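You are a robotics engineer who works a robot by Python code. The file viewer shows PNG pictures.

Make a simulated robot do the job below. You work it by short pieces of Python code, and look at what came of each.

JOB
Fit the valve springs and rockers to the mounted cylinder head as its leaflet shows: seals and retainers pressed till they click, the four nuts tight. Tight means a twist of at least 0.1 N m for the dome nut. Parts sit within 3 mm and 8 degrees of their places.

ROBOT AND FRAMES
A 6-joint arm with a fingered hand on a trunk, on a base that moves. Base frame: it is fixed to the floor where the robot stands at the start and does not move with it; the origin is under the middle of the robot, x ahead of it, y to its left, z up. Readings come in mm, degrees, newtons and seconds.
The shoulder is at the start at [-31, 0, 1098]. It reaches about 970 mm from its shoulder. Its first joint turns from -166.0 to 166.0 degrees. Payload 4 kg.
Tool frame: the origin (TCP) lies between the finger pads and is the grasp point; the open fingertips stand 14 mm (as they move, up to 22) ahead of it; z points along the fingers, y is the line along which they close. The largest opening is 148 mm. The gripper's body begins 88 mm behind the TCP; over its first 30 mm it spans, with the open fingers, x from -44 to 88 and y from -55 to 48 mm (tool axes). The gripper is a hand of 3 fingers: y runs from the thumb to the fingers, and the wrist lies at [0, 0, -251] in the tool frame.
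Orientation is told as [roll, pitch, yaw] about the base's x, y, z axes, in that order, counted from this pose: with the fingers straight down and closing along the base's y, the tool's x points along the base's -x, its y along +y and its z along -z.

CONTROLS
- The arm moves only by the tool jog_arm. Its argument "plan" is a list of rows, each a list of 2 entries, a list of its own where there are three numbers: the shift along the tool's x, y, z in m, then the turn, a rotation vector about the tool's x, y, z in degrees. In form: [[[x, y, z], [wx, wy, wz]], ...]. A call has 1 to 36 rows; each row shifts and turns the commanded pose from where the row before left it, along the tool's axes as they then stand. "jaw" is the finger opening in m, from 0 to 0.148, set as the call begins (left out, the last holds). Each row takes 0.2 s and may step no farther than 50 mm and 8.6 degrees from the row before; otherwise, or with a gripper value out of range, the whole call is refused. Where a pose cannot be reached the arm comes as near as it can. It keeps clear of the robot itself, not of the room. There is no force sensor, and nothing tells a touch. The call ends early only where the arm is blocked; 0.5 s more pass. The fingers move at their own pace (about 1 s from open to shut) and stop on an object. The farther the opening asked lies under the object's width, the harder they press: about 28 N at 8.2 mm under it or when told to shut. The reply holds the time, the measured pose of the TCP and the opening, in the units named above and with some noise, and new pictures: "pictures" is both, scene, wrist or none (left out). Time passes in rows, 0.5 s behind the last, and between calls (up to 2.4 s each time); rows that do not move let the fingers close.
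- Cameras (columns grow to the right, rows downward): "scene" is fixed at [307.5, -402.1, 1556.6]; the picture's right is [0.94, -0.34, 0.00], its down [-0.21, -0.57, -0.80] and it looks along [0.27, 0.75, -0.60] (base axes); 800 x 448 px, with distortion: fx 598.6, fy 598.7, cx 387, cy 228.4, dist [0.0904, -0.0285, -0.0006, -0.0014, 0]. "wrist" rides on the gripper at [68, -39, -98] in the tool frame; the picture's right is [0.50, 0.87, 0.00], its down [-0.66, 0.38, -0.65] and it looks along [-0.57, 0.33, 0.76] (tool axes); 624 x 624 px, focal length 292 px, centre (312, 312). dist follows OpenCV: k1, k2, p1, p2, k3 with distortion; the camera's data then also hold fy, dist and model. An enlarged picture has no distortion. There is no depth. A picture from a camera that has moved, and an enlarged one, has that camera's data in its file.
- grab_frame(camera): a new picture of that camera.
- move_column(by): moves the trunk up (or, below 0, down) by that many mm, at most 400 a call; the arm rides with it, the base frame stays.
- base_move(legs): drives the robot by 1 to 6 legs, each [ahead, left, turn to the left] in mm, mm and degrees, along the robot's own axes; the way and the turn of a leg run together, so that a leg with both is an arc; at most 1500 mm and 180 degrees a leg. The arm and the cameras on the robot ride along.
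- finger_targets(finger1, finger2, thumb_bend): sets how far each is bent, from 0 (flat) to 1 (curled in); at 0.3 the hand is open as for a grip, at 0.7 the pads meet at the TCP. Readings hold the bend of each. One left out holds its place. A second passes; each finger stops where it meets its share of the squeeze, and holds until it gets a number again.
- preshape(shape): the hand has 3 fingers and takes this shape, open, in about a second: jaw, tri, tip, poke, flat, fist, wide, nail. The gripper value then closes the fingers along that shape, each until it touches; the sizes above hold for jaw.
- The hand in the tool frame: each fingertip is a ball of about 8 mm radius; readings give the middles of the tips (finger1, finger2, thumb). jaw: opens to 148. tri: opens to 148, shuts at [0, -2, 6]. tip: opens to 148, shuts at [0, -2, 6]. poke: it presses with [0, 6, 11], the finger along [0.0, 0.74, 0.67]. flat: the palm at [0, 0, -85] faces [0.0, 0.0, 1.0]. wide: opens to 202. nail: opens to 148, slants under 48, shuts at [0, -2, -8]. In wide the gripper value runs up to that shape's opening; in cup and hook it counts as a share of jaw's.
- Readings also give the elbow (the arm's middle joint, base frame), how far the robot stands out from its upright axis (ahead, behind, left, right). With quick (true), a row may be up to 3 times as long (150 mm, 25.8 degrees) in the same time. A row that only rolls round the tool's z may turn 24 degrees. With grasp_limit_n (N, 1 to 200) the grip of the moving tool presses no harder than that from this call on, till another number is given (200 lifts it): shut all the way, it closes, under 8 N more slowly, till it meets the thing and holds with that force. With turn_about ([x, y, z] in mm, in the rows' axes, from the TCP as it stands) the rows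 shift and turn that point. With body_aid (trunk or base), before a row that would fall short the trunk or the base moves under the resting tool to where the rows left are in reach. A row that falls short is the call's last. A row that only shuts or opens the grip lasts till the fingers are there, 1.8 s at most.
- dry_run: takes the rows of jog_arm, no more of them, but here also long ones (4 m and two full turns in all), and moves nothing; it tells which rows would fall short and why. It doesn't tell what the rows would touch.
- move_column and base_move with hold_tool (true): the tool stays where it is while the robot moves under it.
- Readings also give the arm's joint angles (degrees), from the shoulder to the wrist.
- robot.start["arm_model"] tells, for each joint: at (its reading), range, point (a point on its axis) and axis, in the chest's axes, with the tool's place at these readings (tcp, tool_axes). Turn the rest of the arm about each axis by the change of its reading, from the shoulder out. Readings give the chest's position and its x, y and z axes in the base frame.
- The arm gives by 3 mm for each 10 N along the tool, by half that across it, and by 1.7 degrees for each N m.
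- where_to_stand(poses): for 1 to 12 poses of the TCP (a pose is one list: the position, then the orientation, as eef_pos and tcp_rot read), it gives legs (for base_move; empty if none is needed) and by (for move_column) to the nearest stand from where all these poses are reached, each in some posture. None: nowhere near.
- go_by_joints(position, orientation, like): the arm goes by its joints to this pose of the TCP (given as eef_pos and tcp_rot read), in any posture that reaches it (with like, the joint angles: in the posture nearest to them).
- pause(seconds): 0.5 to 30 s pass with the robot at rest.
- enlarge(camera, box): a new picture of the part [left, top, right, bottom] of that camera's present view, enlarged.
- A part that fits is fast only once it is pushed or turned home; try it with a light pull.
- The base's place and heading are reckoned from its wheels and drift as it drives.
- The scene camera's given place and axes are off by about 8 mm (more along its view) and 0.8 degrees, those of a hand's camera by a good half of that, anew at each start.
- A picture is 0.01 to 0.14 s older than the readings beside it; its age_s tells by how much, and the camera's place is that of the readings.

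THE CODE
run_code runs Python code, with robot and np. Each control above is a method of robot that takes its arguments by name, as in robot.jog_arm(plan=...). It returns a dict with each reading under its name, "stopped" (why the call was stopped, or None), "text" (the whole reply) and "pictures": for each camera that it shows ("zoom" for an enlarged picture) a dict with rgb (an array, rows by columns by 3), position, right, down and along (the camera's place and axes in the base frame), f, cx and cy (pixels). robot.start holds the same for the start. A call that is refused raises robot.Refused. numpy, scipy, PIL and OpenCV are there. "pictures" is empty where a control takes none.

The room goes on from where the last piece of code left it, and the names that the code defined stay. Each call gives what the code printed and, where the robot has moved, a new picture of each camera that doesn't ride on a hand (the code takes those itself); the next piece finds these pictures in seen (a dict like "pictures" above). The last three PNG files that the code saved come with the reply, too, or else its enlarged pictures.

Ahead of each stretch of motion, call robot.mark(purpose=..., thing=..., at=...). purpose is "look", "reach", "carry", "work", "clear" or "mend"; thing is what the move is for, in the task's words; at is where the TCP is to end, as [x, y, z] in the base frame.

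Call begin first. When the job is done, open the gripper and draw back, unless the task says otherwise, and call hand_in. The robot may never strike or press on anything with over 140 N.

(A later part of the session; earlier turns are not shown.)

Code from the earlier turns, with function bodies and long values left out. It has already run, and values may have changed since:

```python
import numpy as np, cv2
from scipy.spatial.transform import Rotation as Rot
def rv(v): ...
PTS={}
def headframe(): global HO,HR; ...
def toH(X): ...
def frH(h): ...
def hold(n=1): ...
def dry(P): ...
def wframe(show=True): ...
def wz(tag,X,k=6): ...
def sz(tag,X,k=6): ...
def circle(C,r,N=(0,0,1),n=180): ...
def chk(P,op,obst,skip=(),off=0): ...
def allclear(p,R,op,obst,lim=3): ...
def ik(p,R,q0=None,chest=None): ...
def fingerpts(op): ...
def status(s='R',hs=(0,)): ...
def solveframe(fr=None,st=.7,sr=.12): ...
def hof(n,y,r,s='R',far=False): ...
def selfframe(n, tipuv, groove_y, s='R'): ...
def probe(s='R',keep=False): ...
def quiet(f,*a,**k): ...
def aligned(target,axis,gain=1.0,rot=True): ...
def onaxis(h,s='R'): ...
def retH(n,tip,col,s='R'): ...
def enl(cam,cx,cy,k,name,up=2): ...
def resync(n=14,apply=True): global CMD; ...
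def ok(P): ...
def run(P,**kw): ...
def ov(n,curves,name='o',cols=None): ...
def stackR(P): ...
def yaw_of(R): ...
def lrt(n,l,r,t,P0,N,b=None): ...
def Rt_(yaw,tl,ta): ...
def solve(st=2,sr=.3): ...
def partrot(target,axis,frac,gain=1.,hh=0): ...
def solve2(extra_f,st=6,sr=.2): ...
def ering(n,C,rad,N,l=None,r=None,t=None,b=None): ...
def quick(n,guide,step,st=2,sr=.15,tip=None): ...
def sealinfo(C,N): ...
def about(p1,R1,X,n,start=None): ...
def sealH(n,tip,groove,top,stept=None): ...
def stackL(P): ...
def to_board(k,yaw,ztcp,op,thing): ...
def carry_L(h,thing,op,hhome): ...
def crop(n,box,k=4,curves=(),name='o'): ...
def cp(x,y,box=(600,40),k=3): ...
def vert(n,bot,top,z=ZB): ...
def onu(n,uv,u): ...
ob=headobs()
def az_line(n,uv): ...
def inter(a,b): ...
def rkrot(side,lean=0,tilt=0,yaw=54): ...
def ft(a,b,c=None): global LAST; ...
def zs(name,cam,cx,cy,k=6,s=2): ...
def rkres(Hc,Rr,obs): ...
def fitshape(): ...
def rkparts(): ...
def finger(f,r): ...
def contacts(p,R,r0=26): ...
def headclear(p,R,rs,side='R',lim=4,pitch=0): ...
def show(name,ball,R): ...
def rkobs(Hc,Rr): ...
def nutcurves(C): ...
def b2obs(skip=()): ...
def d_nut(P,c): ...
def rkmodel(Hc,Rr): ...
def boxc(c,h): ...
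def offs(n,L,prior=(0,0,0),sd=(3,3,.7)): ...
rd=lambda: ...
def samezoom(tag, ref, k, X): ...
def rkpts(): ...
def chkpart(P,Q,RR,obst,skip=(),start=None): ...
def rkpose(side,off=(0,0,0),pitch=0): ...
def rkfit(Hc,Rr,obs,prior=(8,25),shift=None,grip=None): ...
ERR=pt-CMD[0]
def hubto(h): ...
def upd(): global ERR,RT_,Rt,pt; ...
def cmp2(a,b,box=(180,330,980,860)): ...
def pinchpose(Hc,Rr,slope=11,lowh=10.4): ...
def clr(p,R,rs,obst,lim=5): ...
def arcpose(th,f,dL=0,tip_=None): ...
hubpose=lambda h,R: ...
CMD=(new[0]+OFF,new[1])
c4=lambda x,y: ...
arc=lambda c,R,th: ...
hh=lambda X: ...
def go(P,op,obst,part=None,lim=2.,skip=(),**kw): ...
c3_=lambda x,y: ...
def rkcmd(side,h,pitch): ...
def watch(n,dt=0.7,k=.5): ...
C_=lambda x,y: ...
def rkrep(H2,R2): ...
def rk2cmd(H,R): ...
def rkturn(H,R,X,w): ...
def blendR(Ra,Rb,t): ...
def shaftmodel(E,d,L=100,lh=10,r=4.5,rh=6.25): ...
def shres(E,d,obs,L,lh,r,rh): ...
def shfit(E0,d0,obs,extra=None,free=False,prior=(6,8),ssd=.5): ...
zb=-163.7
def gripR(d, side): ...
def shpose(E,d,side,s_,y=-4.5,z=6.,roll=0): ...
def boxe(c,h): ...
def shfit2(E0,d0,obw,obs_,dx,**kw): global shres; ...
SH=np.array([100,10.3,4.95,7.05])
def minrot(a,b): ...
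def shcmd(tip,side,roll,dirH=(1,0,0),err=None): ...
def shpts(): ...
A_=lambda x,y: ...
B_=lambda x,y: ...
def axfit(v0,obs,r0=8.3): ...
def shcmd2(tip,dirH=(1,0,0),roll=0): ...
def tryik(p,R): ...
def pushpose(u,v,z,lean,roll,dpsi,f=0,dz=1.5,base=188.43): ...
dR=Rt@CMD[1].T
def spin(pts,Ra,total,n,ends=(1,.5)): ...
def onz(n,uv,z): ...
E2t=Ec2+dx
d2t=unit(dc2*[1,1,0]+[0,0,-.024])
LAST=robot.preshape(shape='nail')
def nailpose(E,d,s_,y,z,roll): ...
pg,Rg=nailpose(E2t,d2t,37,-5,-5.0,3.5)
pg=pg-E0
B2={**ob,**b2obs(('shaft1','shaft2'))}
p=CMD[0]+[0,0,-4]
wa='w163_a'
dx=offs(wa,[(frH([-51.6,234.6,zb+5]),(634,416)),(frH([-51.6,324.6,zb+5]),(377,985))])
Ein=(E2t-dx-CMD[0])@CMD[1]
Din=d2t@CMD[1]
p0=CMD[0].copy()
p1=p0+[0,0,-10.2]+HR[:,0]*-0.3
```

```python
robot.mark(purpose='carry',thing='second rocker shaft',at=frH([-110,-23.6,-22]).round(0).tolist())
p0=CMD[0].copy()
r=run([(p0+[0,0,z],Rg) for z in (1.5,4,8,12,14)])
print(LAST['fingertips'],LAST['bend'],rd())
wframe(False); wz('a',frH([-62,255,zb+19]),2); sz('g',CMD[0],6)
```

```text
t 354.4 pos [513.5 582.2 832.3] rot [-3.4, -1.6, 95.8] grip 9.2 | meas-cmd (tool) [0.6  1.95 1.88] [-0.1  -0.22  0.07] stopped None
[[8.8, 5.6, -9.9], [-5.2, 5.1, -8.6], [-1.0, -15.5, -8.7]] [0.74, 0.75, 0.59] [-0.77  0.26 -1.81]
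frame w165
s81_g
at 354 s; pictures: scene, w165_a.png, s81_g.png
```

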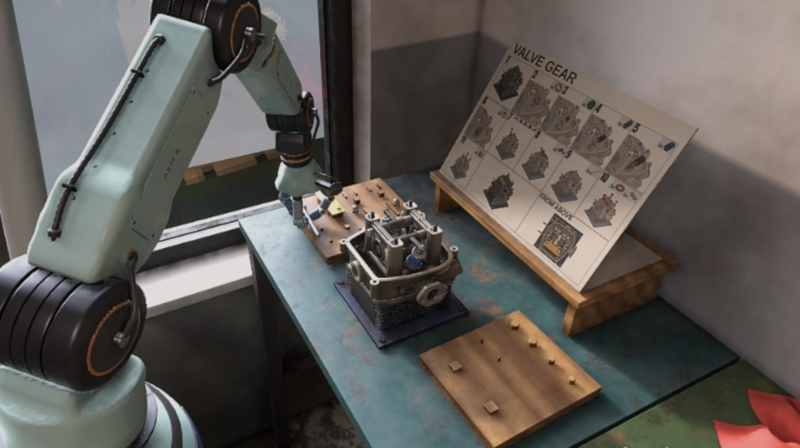

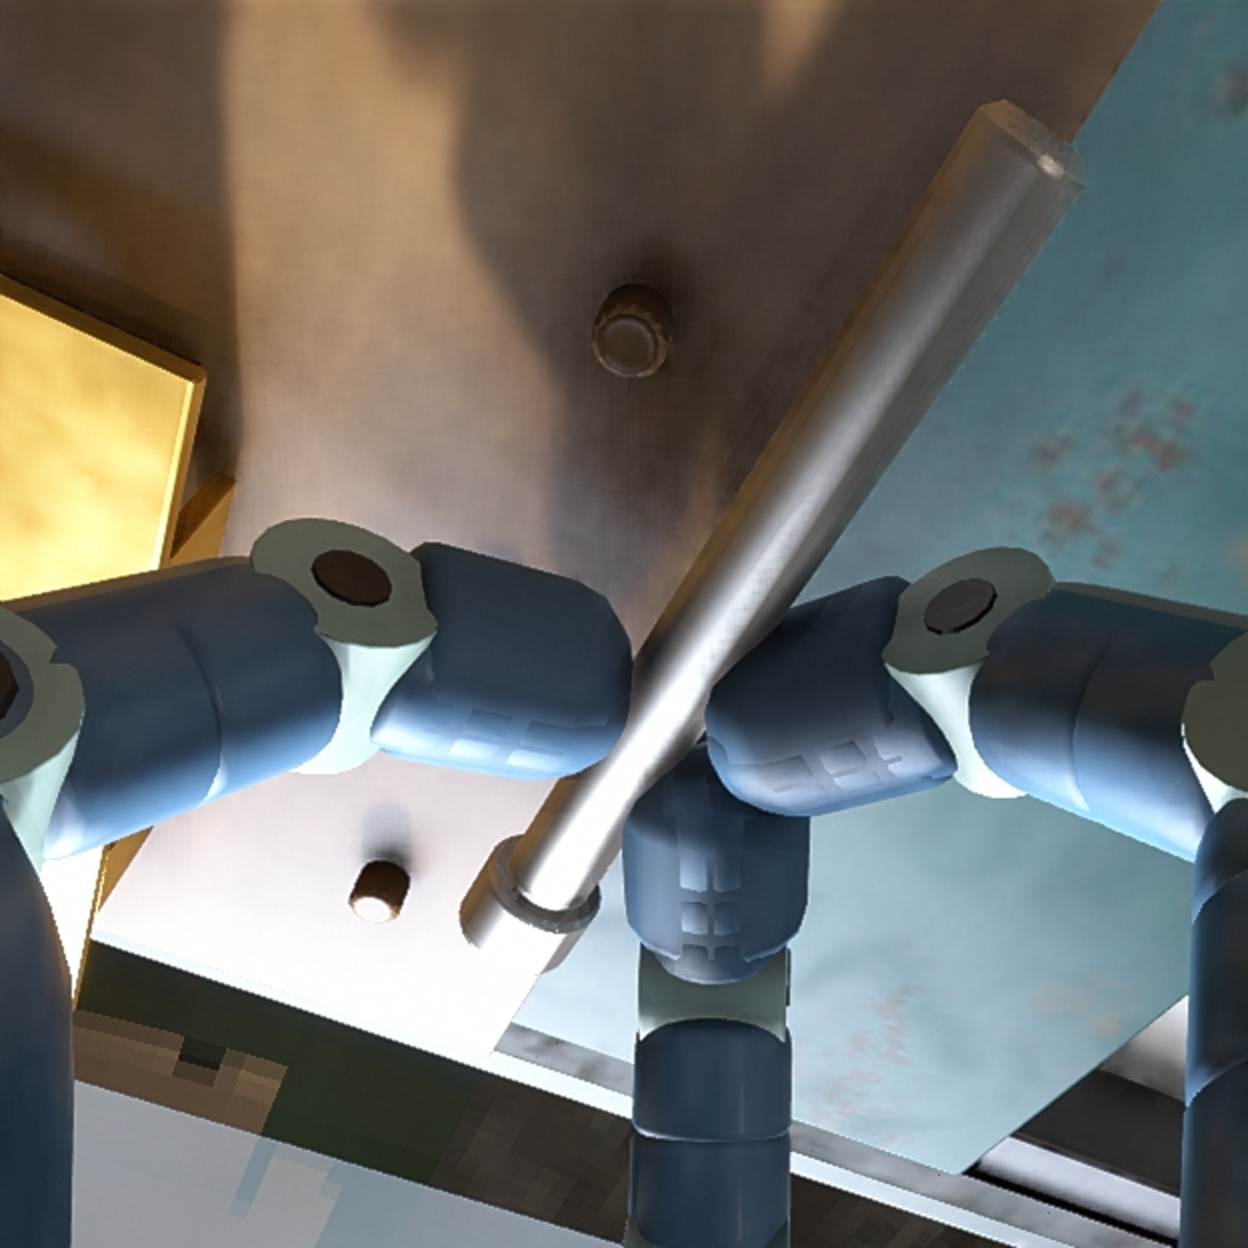

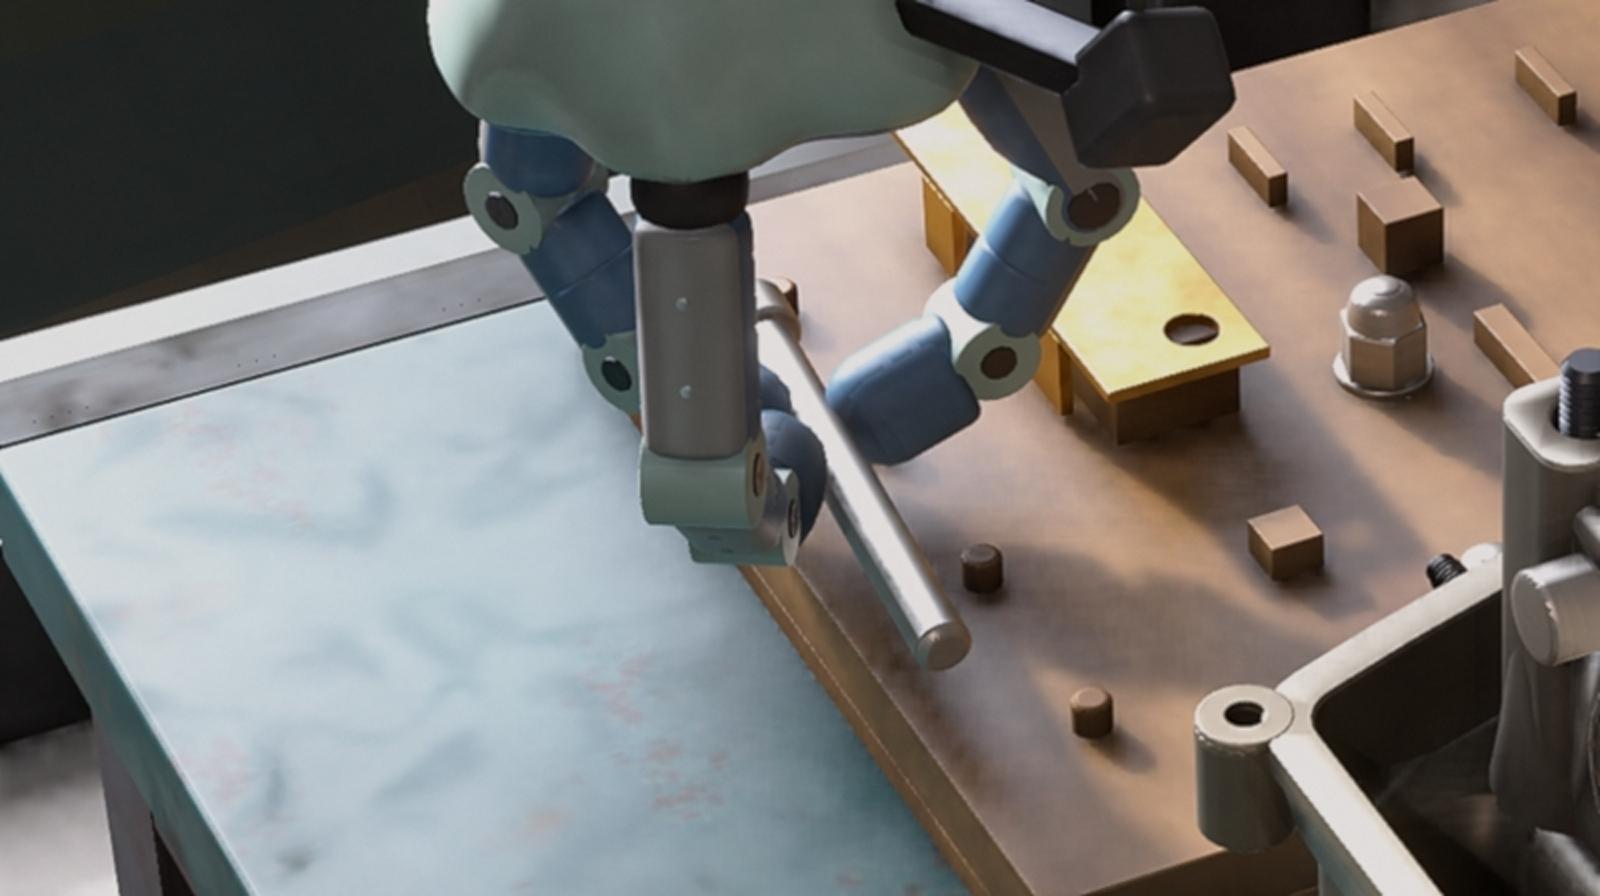

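```python
wa='w165_a'
dx=offs(wa,[(frH([-51.6,234.6,zb+5]),(628,345)),(frH([-51.6,324.6,zb+5]),(375,908))])
E0_=CMD[0]+CMD[1]@np.array([-37,-5,-5.5]); d0_=CMD[1][:,0]
crop(wa,(850,60,1150,360),4,shaftmodel(E0_,d0_,*SH),'c165a')
crop(wa,(420,720,720,1020),4,shaftmodel(E0_,d0_,*SH),'c165b')
crop('s81_g',(700,250,1020,700),3,shaftmodel(E0_+dx,d0_,*SH),'c165c')
```

```text
hand offset [ 0.32 -0.47 -0.81] res [ 1.  1. -2. -3.]
at 354 s; pictures: c165a.png, c165b.png, c165c.png
```

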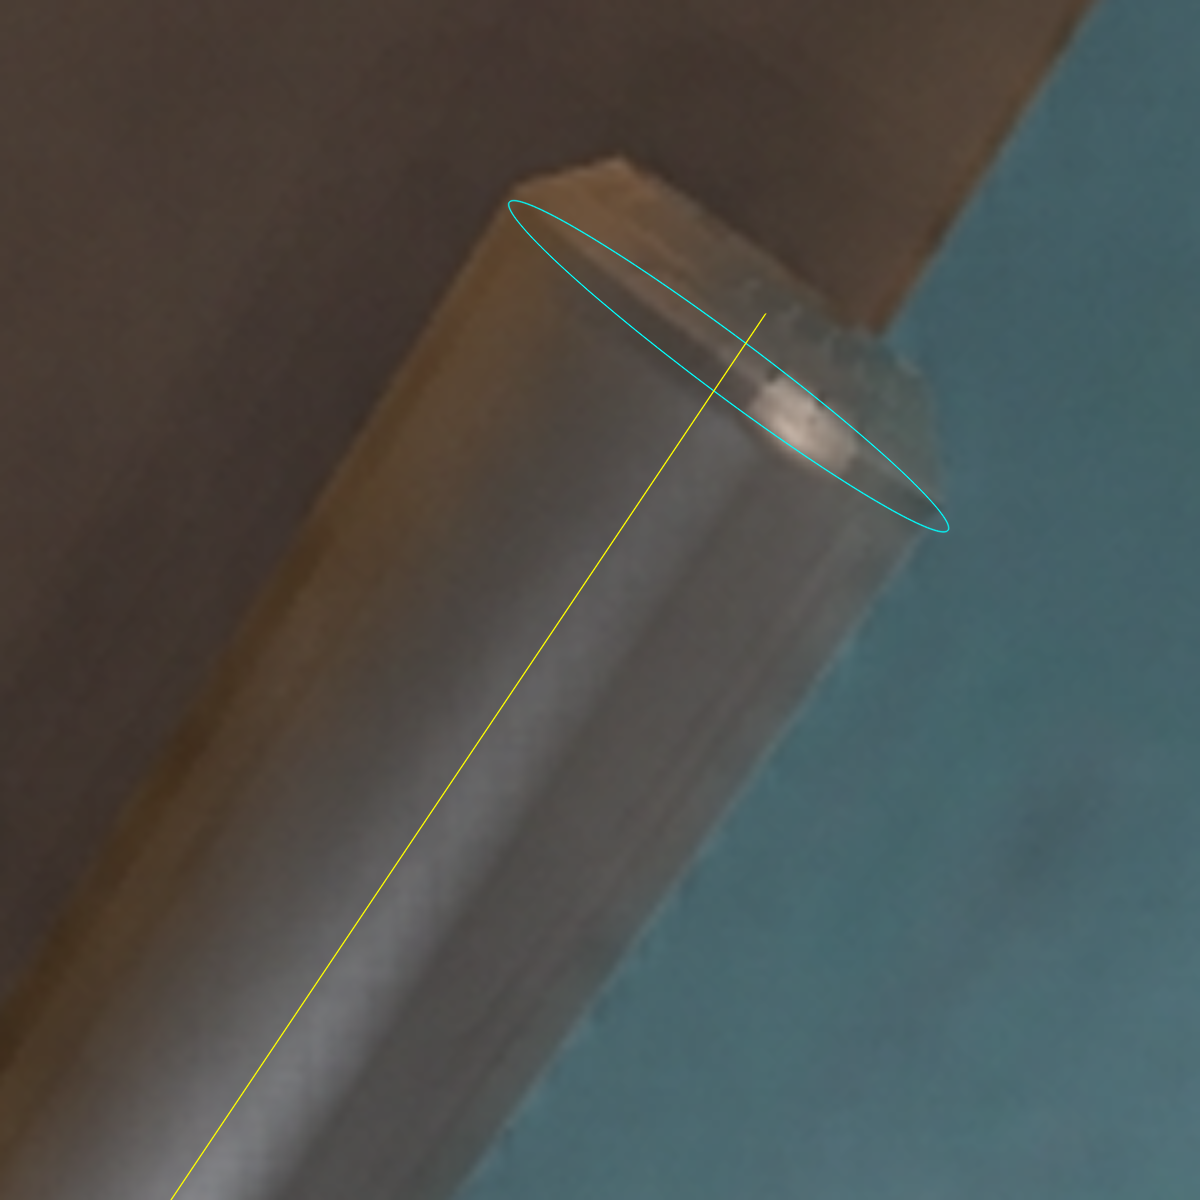

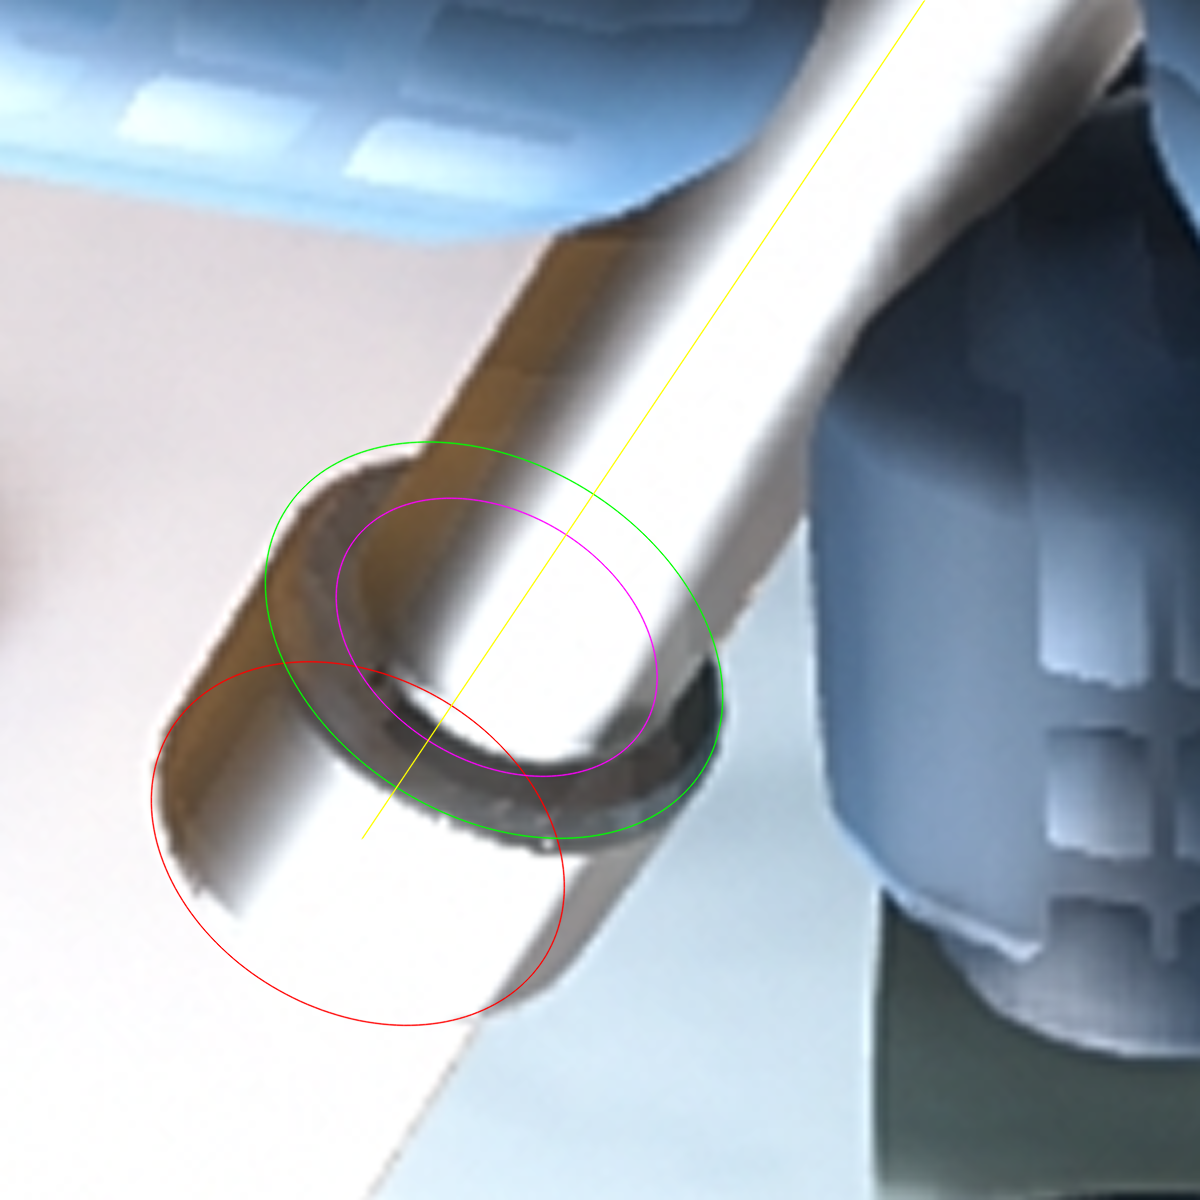

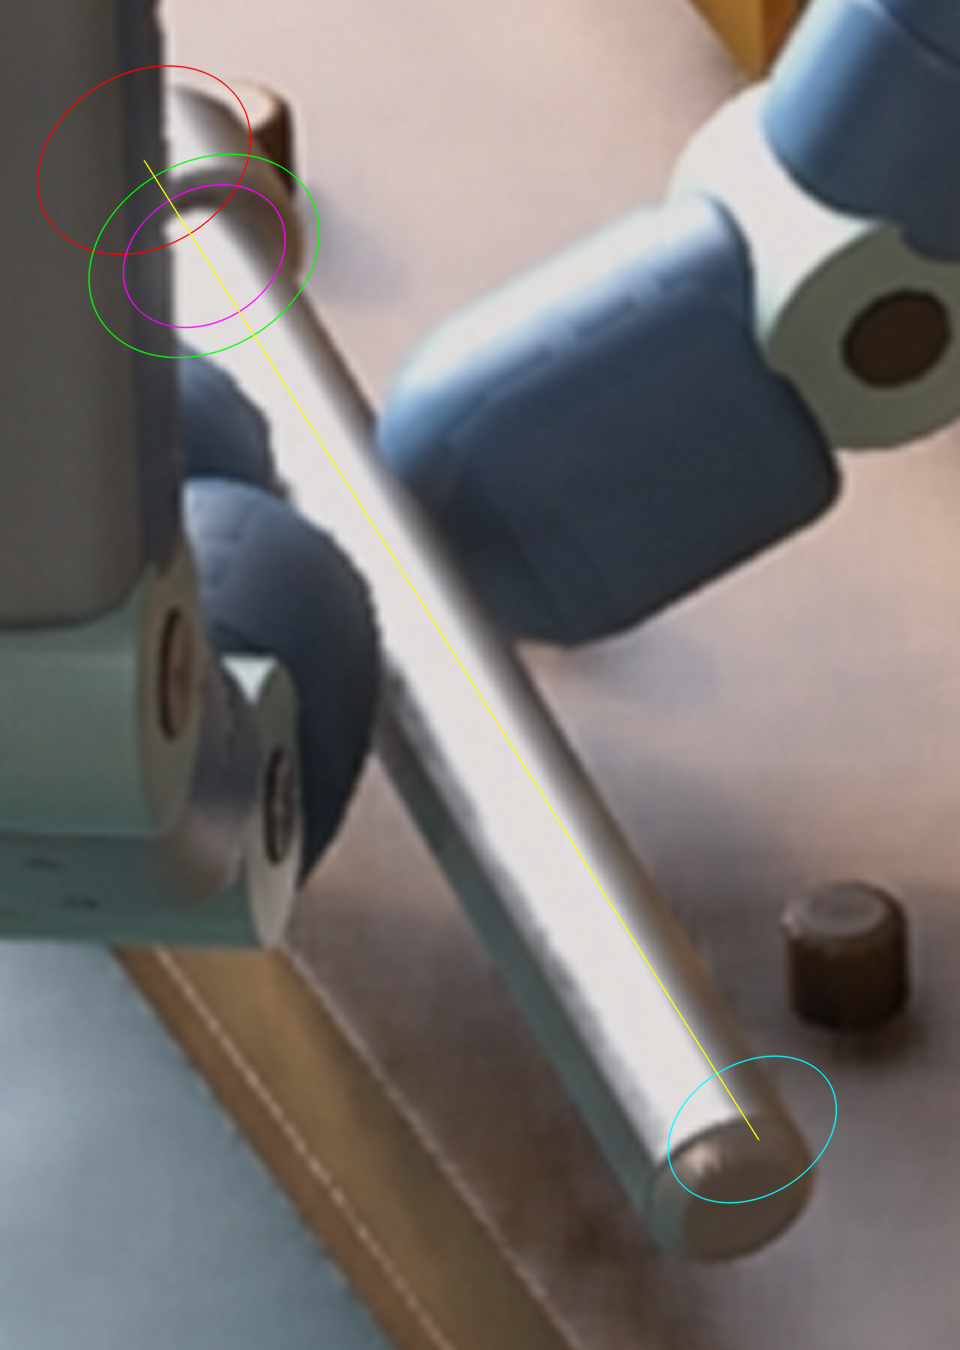

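```python
ca=lambda x,y:cp(x,y,(850,60),4); cb=lambda x,y:cp(x,y,(420,720),4); cc=lambda x,y:cp(x,y,(700,250),3)
obw=[(wa,'sil',ca(*q)) for q in [(505,203),(300,530),(100,860),(938,515),(700,860),(470,1180)]]+[(wa,'sil',cb(*q)) for q in [(552,240),(422,450),(805,515),(722,637)]]+[(wa,'silh',cb(*q)) for q in [(225,632),(640,880)]]+[(wa,'pt',ca(768,268),'tip'),(wa,'circ',cb(470,752),'neck'),(wa,'circ',cb(420,808),'sh')]
obs_=[('s81_g','sil',cc(*q)) for q in [(305,292),(520,655),(700,968),(378,755),(560,1063),(640,1198)]]+[('s81_g','pt',cc(742,1203),'tip')]
E_,d_=shfit2(E0_,d0_,obw,obs_,dx)
EIN=(E_-CMD[0])@CMD[1]; DIN=d_@CMD[1]; print(EIN,DIN,EIN-DIN*EIN[0]/DIN[0])
print(dR, ERR)
```

```text
res [ 0.   0.1 -0.5  0.5  0.8  0.2  0.3  0.2 -0.3 -0.1  0.  -0.   1.   0.9 -0.4  1.  -0.3 -0.4 -2.1 -0.2 -0.9 -1.3  0.1 -0.2] sd [0.12 0.14 0.25 0.23 0.07] shift [-0.7 -0.2 -0.4] dims [100.    10.3    4.95   7.05]
head [ -67.46  300.45 -141.57] tip [ -72.25  200.78 -148.03] dir [-0.05 -1.   -0.07]
[-36.59  -4.78  -6.28] [1.   0.01 0.04] [ 0.   -4.58 -4.8 ]
[[ 1.  0. -0.]
 [-0.  1.  0.]
 [ 0. -0.  1.]] [-0.51  0.61 -1.69]
at 354 s; pictures: none, as the robot has not moved
```

```python
ERR0=np.array([0,0,-1.2])
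for roll in (0,-10,-20,-30,-40,15):
    for ut in (-28,-24,-20,-16):
        p,R=shcmd((ut,-23.6,-27.5),-1,roll,err=np.zeros(3))
        q,e=ik(p,R,[-25,30,0,95,0,50,100])
        print(roll,ut,toH(p).round(1),allclear(p,R,8,ob,3),'|',allclear(p,R,21,ob,3),q,e)
```

```text
0 -28 [-91.2 -28.2 -32.3] ['towerNR:f0.1 2.8'] | ['towerNR:f0.1 -0.7'] [-24.2   9.6   0.  122.2  -7.   37.9 110.8] 0.0
0 -24 [-87.2 -28.2 -32.3] ['towerNR:f0.1 -0.7', 'studNR:f0.1 2.0'] | ['towerNR:f0.1 -4.1', 'studNR:f0.1 1.5', 'wall-1:f0.1 2.9'] [-24.1  10.1   0.  121.5  -6.9  38.2 110.5] 0.0
0 -20 [-83.2 -28.2 -32.3] ['towerNR:f0.1 -4.0', 'studNR:f0.1 -0.5', 'wall-1:f0.1 1.6'] | ['towerNR:f0.1 -7.5', 'studNR:f0.1 -0.4', 'wall-1:f0.1 0.7'] [-23.9  10.5   0.  120.8  -6.8  38.5 110.3] 0.0
0 -16 [-79.2 -28.2 -32.3] ['towerNR:f0.1 -7.4', 'studNR:f0.1 -2.5', 'wall-1:f0.1 -1.2'] | ['towerNR:f0.0 -10.2', 'studNR:f0.1 -2.2', 'wall-1:f0.0 -1.1'] [-23.8  11.    0.  120.   -6.7  38.7 110.1] 0.0
-10 -28 [-91.2 -28.9 -31.4] [] | ['towerNR:f0.1 0.6', 'studNR:f0.1 1.5'] [-30.1  11.9   0.  119.9 -21.3  44.  127. ] 0.0
-10 -24 [-87.2 -28.9 -31.4] ['towerNR:f0.1 1.2', 'studNR:f0.1 0.3'] | ['towerNR:f0.1 -2.9', 'studNR:f0.1 -1.5', 'wall-1:f0.1 1.8'] [-29.9  12.3   0.  119.2 -21.2  44.3 126.6] 0.0
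-10 -20 [-83.2 -28.9 -31.4] ['towerNR:f0.1 -2.1', 'studNR:f0.1 -3.0', 'wall-1:f0.1 1.3'] | ['towerNR:f0.0 -6.5', 'studNR:f0.1 -4.2', 'wall-1:f0.1 -0.9'] [-29.7  12.7   0.  118.5 -21.1  44.5 126.3] 0.0
-10 -16 [-79.2 -28.9 -31.4] ['towerNR:f0.1 -5.5', 'studNR:f0.1 -5.8', 'wall-1:f0.1 -2.0'] | ['towerNR:f0.0 -9.7', 'studNR:f0.1 -5.9', 'wall-1:f0.0 -3.0'] [-29.5  13.1   0.  117.8 -20.9  44.7 125.9] 0.0
-20 -28 [-91.2 -29.5 -30.4] [] | ['towerNR:f0.0 2.2', 'studNR:f0.1 1.3'] [-35.3  15.3   0.  117.2 -31.1  51.9 138.3] 0.0
-20 -24 [-87.2 -29.5 -30.4] ['towerNR:f0.1 2.9', 'studNR:f0.1 0.9'] | ['towerNR:f0.0 -1.3', 'studNR:f0.1 -2.1', 'wall-1:f0.0 2.0'] [-35.1  15.7   0.  116.5 -31.   52.1 137.9] 0.0
-20 -20 [-83.2 -29.5 -30.4] ['towerNR:f0.1 -0.5', 'studNR:f0.1 -2.6', 'wall-1:f0.1 2.3'] | ['towerNR:f0.0 -4.3', 'studNR:f0.1 -5.6', 'wall-1:f0.0 -1.3'] [-34.8  16.1   0.  115.8 -30.9  52.3 137.5] 0.0
-20 -16 [-79.2 -29.5 -30.4] ['towerNR:f0.0 -4.0', 'studNR:f0.1 -5.8', 'wall-1:f0.0 -1.0'] | ['towerNR:f0.0 -6.4', 'studNR:f0.1 -8.7', 'wall-1:f0.0 -3.7'] [-34.6  16.5   0.  115.1 -30.8  52.5 137.1] 0.0
-30 -28 [-91.2 -30.  -29.4] [] | ['studNR:f0.1 2.8'] [-39.7  19.7   0.  114.2 -37.7  60.6 146.1] 0.0
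-30 -24 [-87.2 -30.  -29.4] [] | ['towerNR:f0.0 0.6', 'studNR:f0.1 -0.6'] [-39.4  20.    0.  113.5 -37.7  60.7 145.7] 0.0
-30 -20 [-83.2 -30.  -29.4] ['towerNR:f0.0 0.8', 'studNR:f0.1 -0.1'] | ['towerNR:f0.0 -1.9', 'studNR:f0.1 -4.2', 'wall-1:f0.0 0.3'] [-39.2  20.4   0.  112.8 -37.6  60.9 145.3] 0.0
-30 -16 [-79.2 -30.  -29.4] ['towerNR:f0.0 -2.3', 'studNR:f0.1 -3.2', 'wall-1:f0.0 0.3'] | ['towerNR:f0.0 -3.9', 'studNR:f0.1 -7.4', 'wall-1:f0.0 -1.7'] [-38.9  20.8   0.  112.1 -37.6  61.  144.9] 0.0
-40 -28 [-91.2 -30.2 -28.2] [] | [] [-43.2  24.7   0.  111.  -42.3  69.3 151.5] 0.0
-40 -24 [-87.2 -30.2 -28.2] [] | ['towerNR:f0.0 2.4', 'studNR:f0.1 2.1'] [-42.9  25.1   0.  110.3 -42.4  69.5 151.1] 0.0
-40 -20 [-83.2 -30.2 -28.2] ['towerNR:f0.0 2.0'] | ['towerNR:f0.0 0.1', 'studNR:f0.1 -1.2', 'wall-1:f0.0 2.3'] [-42.6  25.4   0.  109.6 -42.4  69.6 150.7] 0.0
-40 -16 [-79.2 -30.2 -28.2] ['towerNR:f0.0 -0.8', 'studNR:f0.1 0.5', 'wall-1:f0.0 1.5'] | ['towerNR:f0.0 -1.9', 'studNR:f0.1 -4.1', 'wall-1:f0.0 0.3'] [-42.3  25.7   0.  108.9 -42.5  69.7 150.3] 0.0
15 -28 [-91.2 -26.8 -33.3] ['towerNR:f0.1 1.7'] | ['towerNR:f0.1 -0.3'] [-14.7   8.9   0.  124.8  21.7  35.5  78.8] 0.0
15 -24 [-87.2 -26.8 -33.3] ['towerNR:f0.1 -1.5'] | ['towerNR:f0.1 -3.1'] [-14.6   9.4   0.  124.1  21.5  35.8  78.9] 0.0
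15 -20 [-83.2 -26.8 -33.3] ['towerNR:f0.1 -4.4'] | ['towerNR:f0.1 -5.9', 'wall-1:f0.0 2.6'] [-14.6   9.9   0.  123.3  21.4  36.1  79. ] 0.0
15 -16 [-79.2 -26.8 -33.3] ['towerNR:f0.1 -7.2', 'studNR:f0.1 1.8', 'wall-1:f0.0 1.1'] | ['towerNR:f0.0 -8.5', 'studNR:f0.1 2.4', 'wall-1:f0.0 0.6'] [-14.5  10.3   0.  122.6  21.3  36.4  79.1] 0.0
at 354 s; pictures: none, as the robot has not moved
```

```python
def spinto(pts,Ra,Rf,approx,n,ends=(.6,.5),t0=0.,ps=None):
    """roll about tool z by about 'approx' deg, the rest as a tilt spread from t0 on"""
    from scipy.interpolate import make_interp_spline
    from scipy.optimize import minimize_scalar
    tot=minimize_scalar(lambda a:Rot.from_matrix(Rf@(Ra@rv([0,0,a])).T).magnitude(),bounds=(approx-60,approx+60),method='bounded').x
    w=Rot.from_matrix(Rf@(Ra@rv([0,0,tot])).T).as_rotvec(degrees=True)
    pts=np.array(pts,float); s=np.r_[0,np.cumsum(np.linalg.norm(np.diff(pts,axis=0),axis=1))]; s=s/s[-1] if ps is None else np.array(ps)
    sp=make_interp_spline(s,pts,k=min(2,len(pts)-1))
    wt=np.ones(n); wt[0]=ends[0]; wt[-1]=ends[1]; a=np.cumsum(wt)/wt.sum()
    return [(sp(a[i]),rv(w*np.clip((a[i]-t0)/(1-t0),0,1))@Ra@rv([0,0,tot*a[i]])) for i in range(n)]
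def steps(P,start=None):
    S_=[start or CMD]+list(P); return max(np.linalg.norm(b[0]-a[0]) for a,b in zip(S_[:-1],S_[1:])),max(np.degrees(Rot.from_matrix(a[1].T@b[1]).magnitude()) for a,b in zip(S_[:-1],S_[1:]))
ROLL=-35
pf,Rf=shcmd((-54,-23.6,-27.2),-1,ROLL,err=ERR0)
print(toH(pf))
pts=[CMD[0],frH([-85,258,-112]),frH([-120,190,-60]),frH([-140,80,-28]),frH([-135,-10,-25]),pf]
P=spinto(pts,CMD[1],Rf,268,35,t0=.3,ps=[0,.13,.36,.62,.86,1])
print(steps(P))
Q,RR=shpts(); chk(P,10,B2); chkpart(P,Q,RR,B2)
print([toH(p).round(0).tolist() for p,_ in P[::3]])
d=dry(P)
```

```text
[-117.16  -30.1   -27.3 ]
(np.float64(13.548752107164646), np.float64(7.9227535460623475))
rows 35 least clearance (16.0, 'plate:f2.0', 0)
part clearance (9.0, 'towerNR', 34)
[[-75.0, 265.0, -144.0], [-82.0, 261.0, -119.0], [-94.0, 245.0, -96.0], [-108.0, 218.0, -75.0], [-121.0, 186.0, -58.0], [-131.0, 151.0, -44.0], [-137.0, 112.0, -34.0], [-140.0, 74.0, -27.0], [-141.0, 37.0, -24.0], [-139.0, 4.0, -25.0], [-131.0, -18.0, -25.0], [-120.0, -29.0, -27.0]]
every row is in reach
at 354 s; pictures: scene
```

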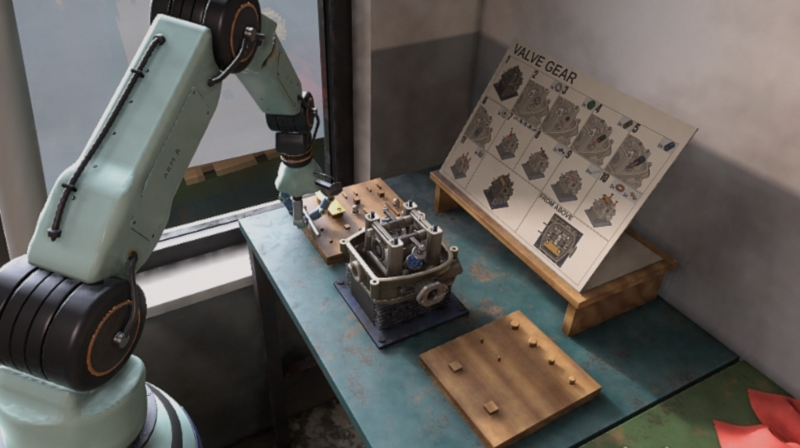

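```python
P=spinto(pts,CMD[1],Rf,268,33,t0=.3,ps=[0,.13,.36,.62,.86,1]); print(steps(P))
robot.mark(purpose='carry',thing='second rocker shaft',at=pf.round(0).tolist())
r=go(P,10,B2,part=(Q,RR))
print(LAST['fingertips'],rd(),LAST['joint angles'])
wframe(); wz('a',frH([-60,-23.6,-27.5]),3); sz('g',frH([-60,-23.6,-27.5]),6)
```

```text
(np.float64(14.39059883553702), np.float64(8.416352645910637))
rows 33 least clearance (16.1, 'plate:f2.0', 0)
part clearance (9.0, 'towerNR', 31)
t 361.6 pos [513.4 282.4 954.4] rot [35.2, 1.7, -169.9] grip 9.2 | meas-cmd (tool) [-2.33  1.24  2.75] [-0.17  0.04 -0.07] stopped None
[[8.8, 5.6, -9.9], [-5.2, 5.1, -8.6], [-1.0, -15.5, -8.7]] [-0.8  -1.95 -1.41] [-43.3, 19.4, 0.0, 117.6, -40.1, 64.2, 151.7]
frame w166
s82_g
at 362 s; pictures: scene, w166.png, w166_a.png, s82_g.png
```

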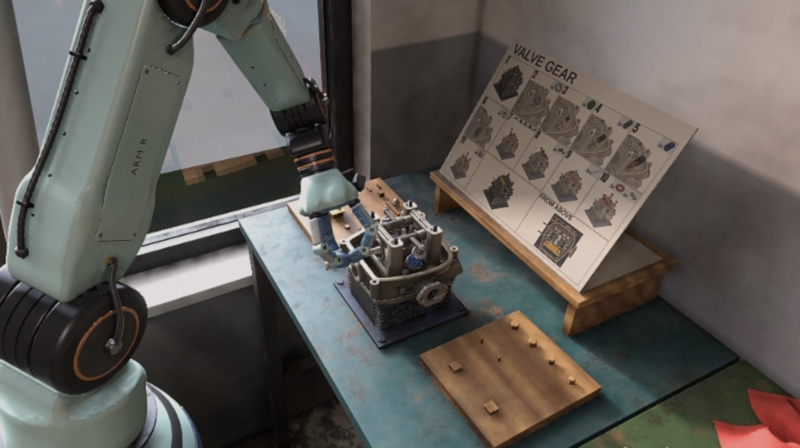

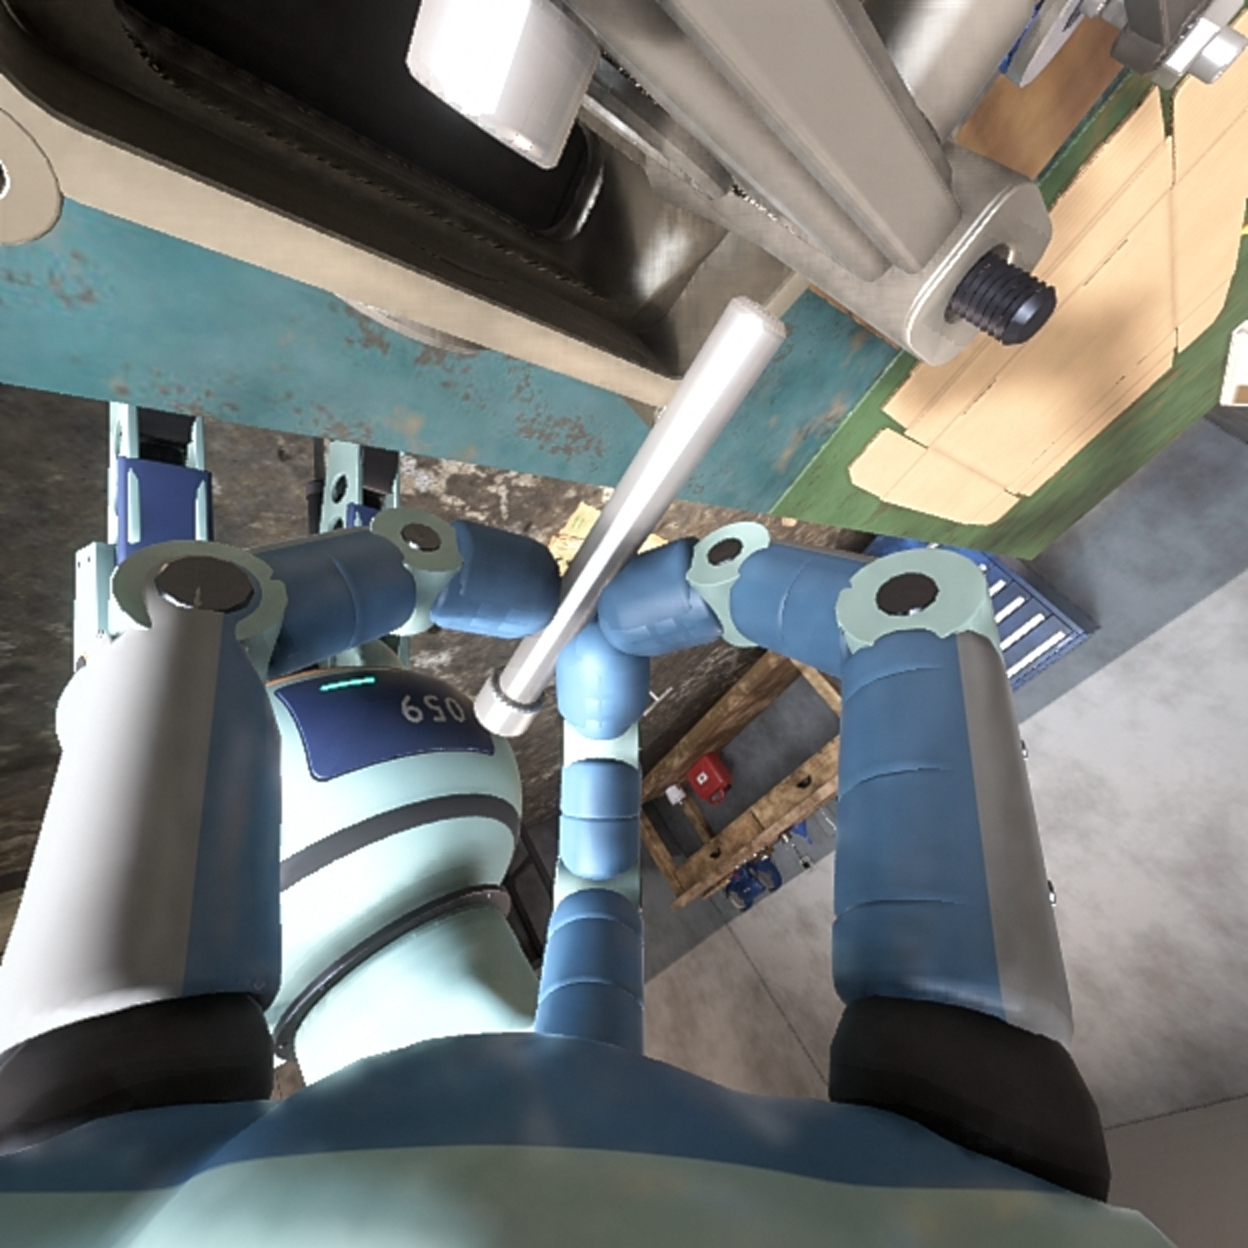

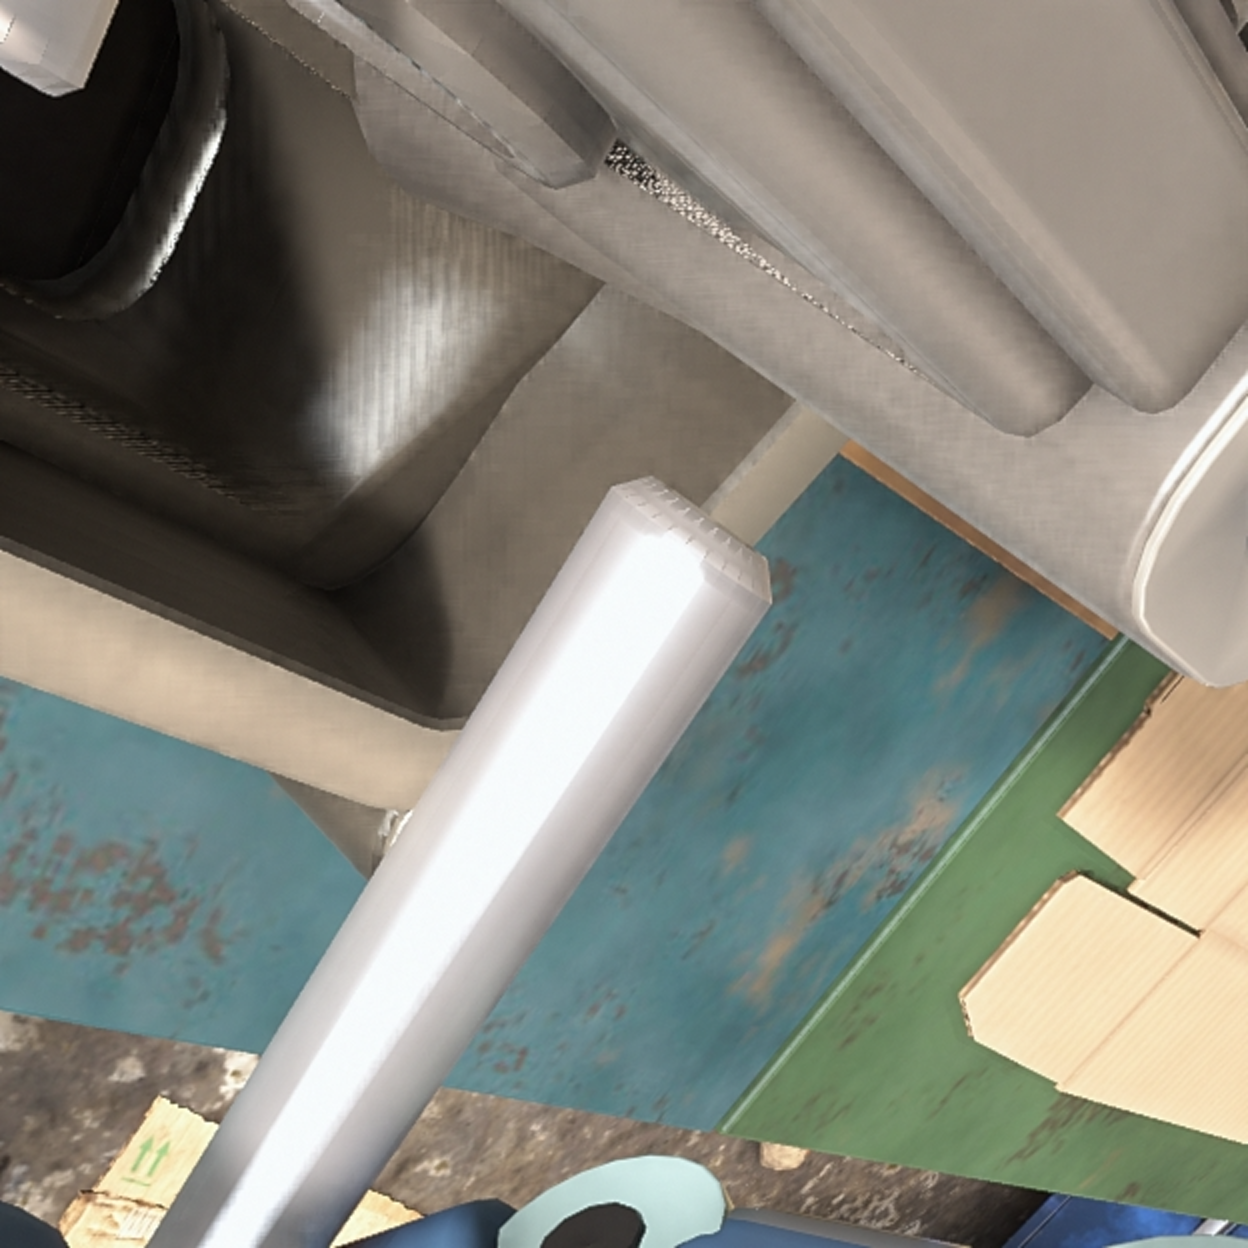

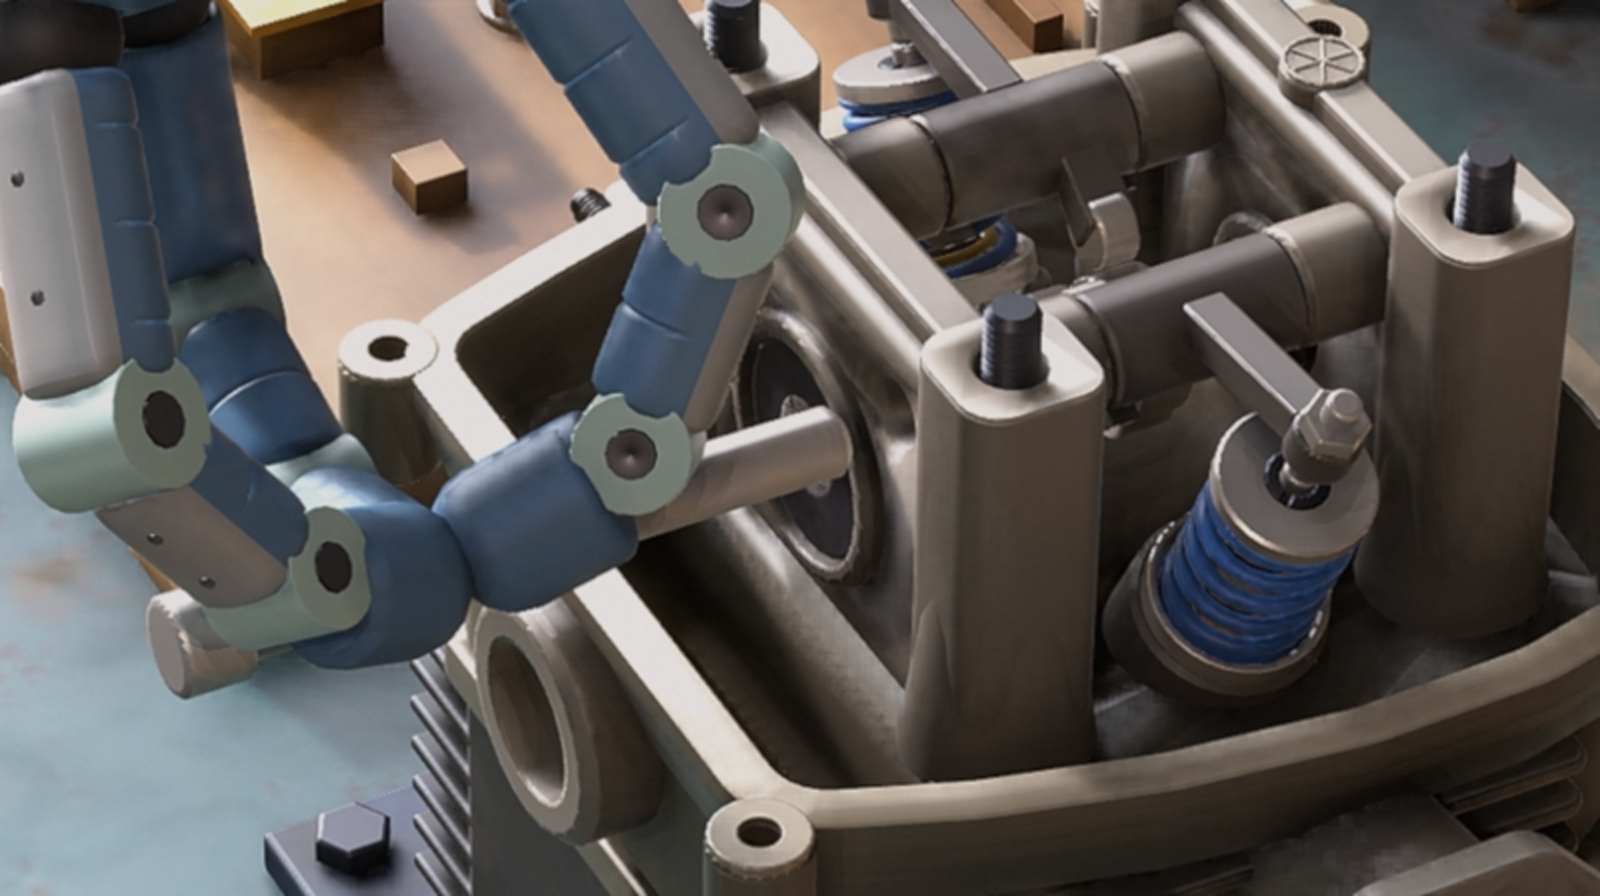

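```python
E0_=CMD[0]+CMD[1]@EIN; d0_=CMD[1]@DIN
wz('b',frH([-26,-23.6,-27.5]),4); wz('h',E0_+d0_*12,6)
bossm=[circle(frH([u,-23.6,-27.6]),8.3,HR[:,0]) for u in (-31,-19)]+[np.array([frH([-60,-23.6,-27.6]),frH([40,-23.6,-27.6])])]
ov('w166_b',bossm+[PTS['studNR']],'o166b')
ov('w166_h',shaftmodel(E0_,d0_,*SH),'o166h')
ov('s82_g',[c+ERR0 for c in shaftmodel(E0_,d0_,*SH)]+bossm+[PTS['studNR'],PTS['studFR'],PTS['earNR'],PTS['earNL'],PTS['star']],'o82')
```

```text
at 362 s; pictures: o166b.png, o166h.png, o82.png
```

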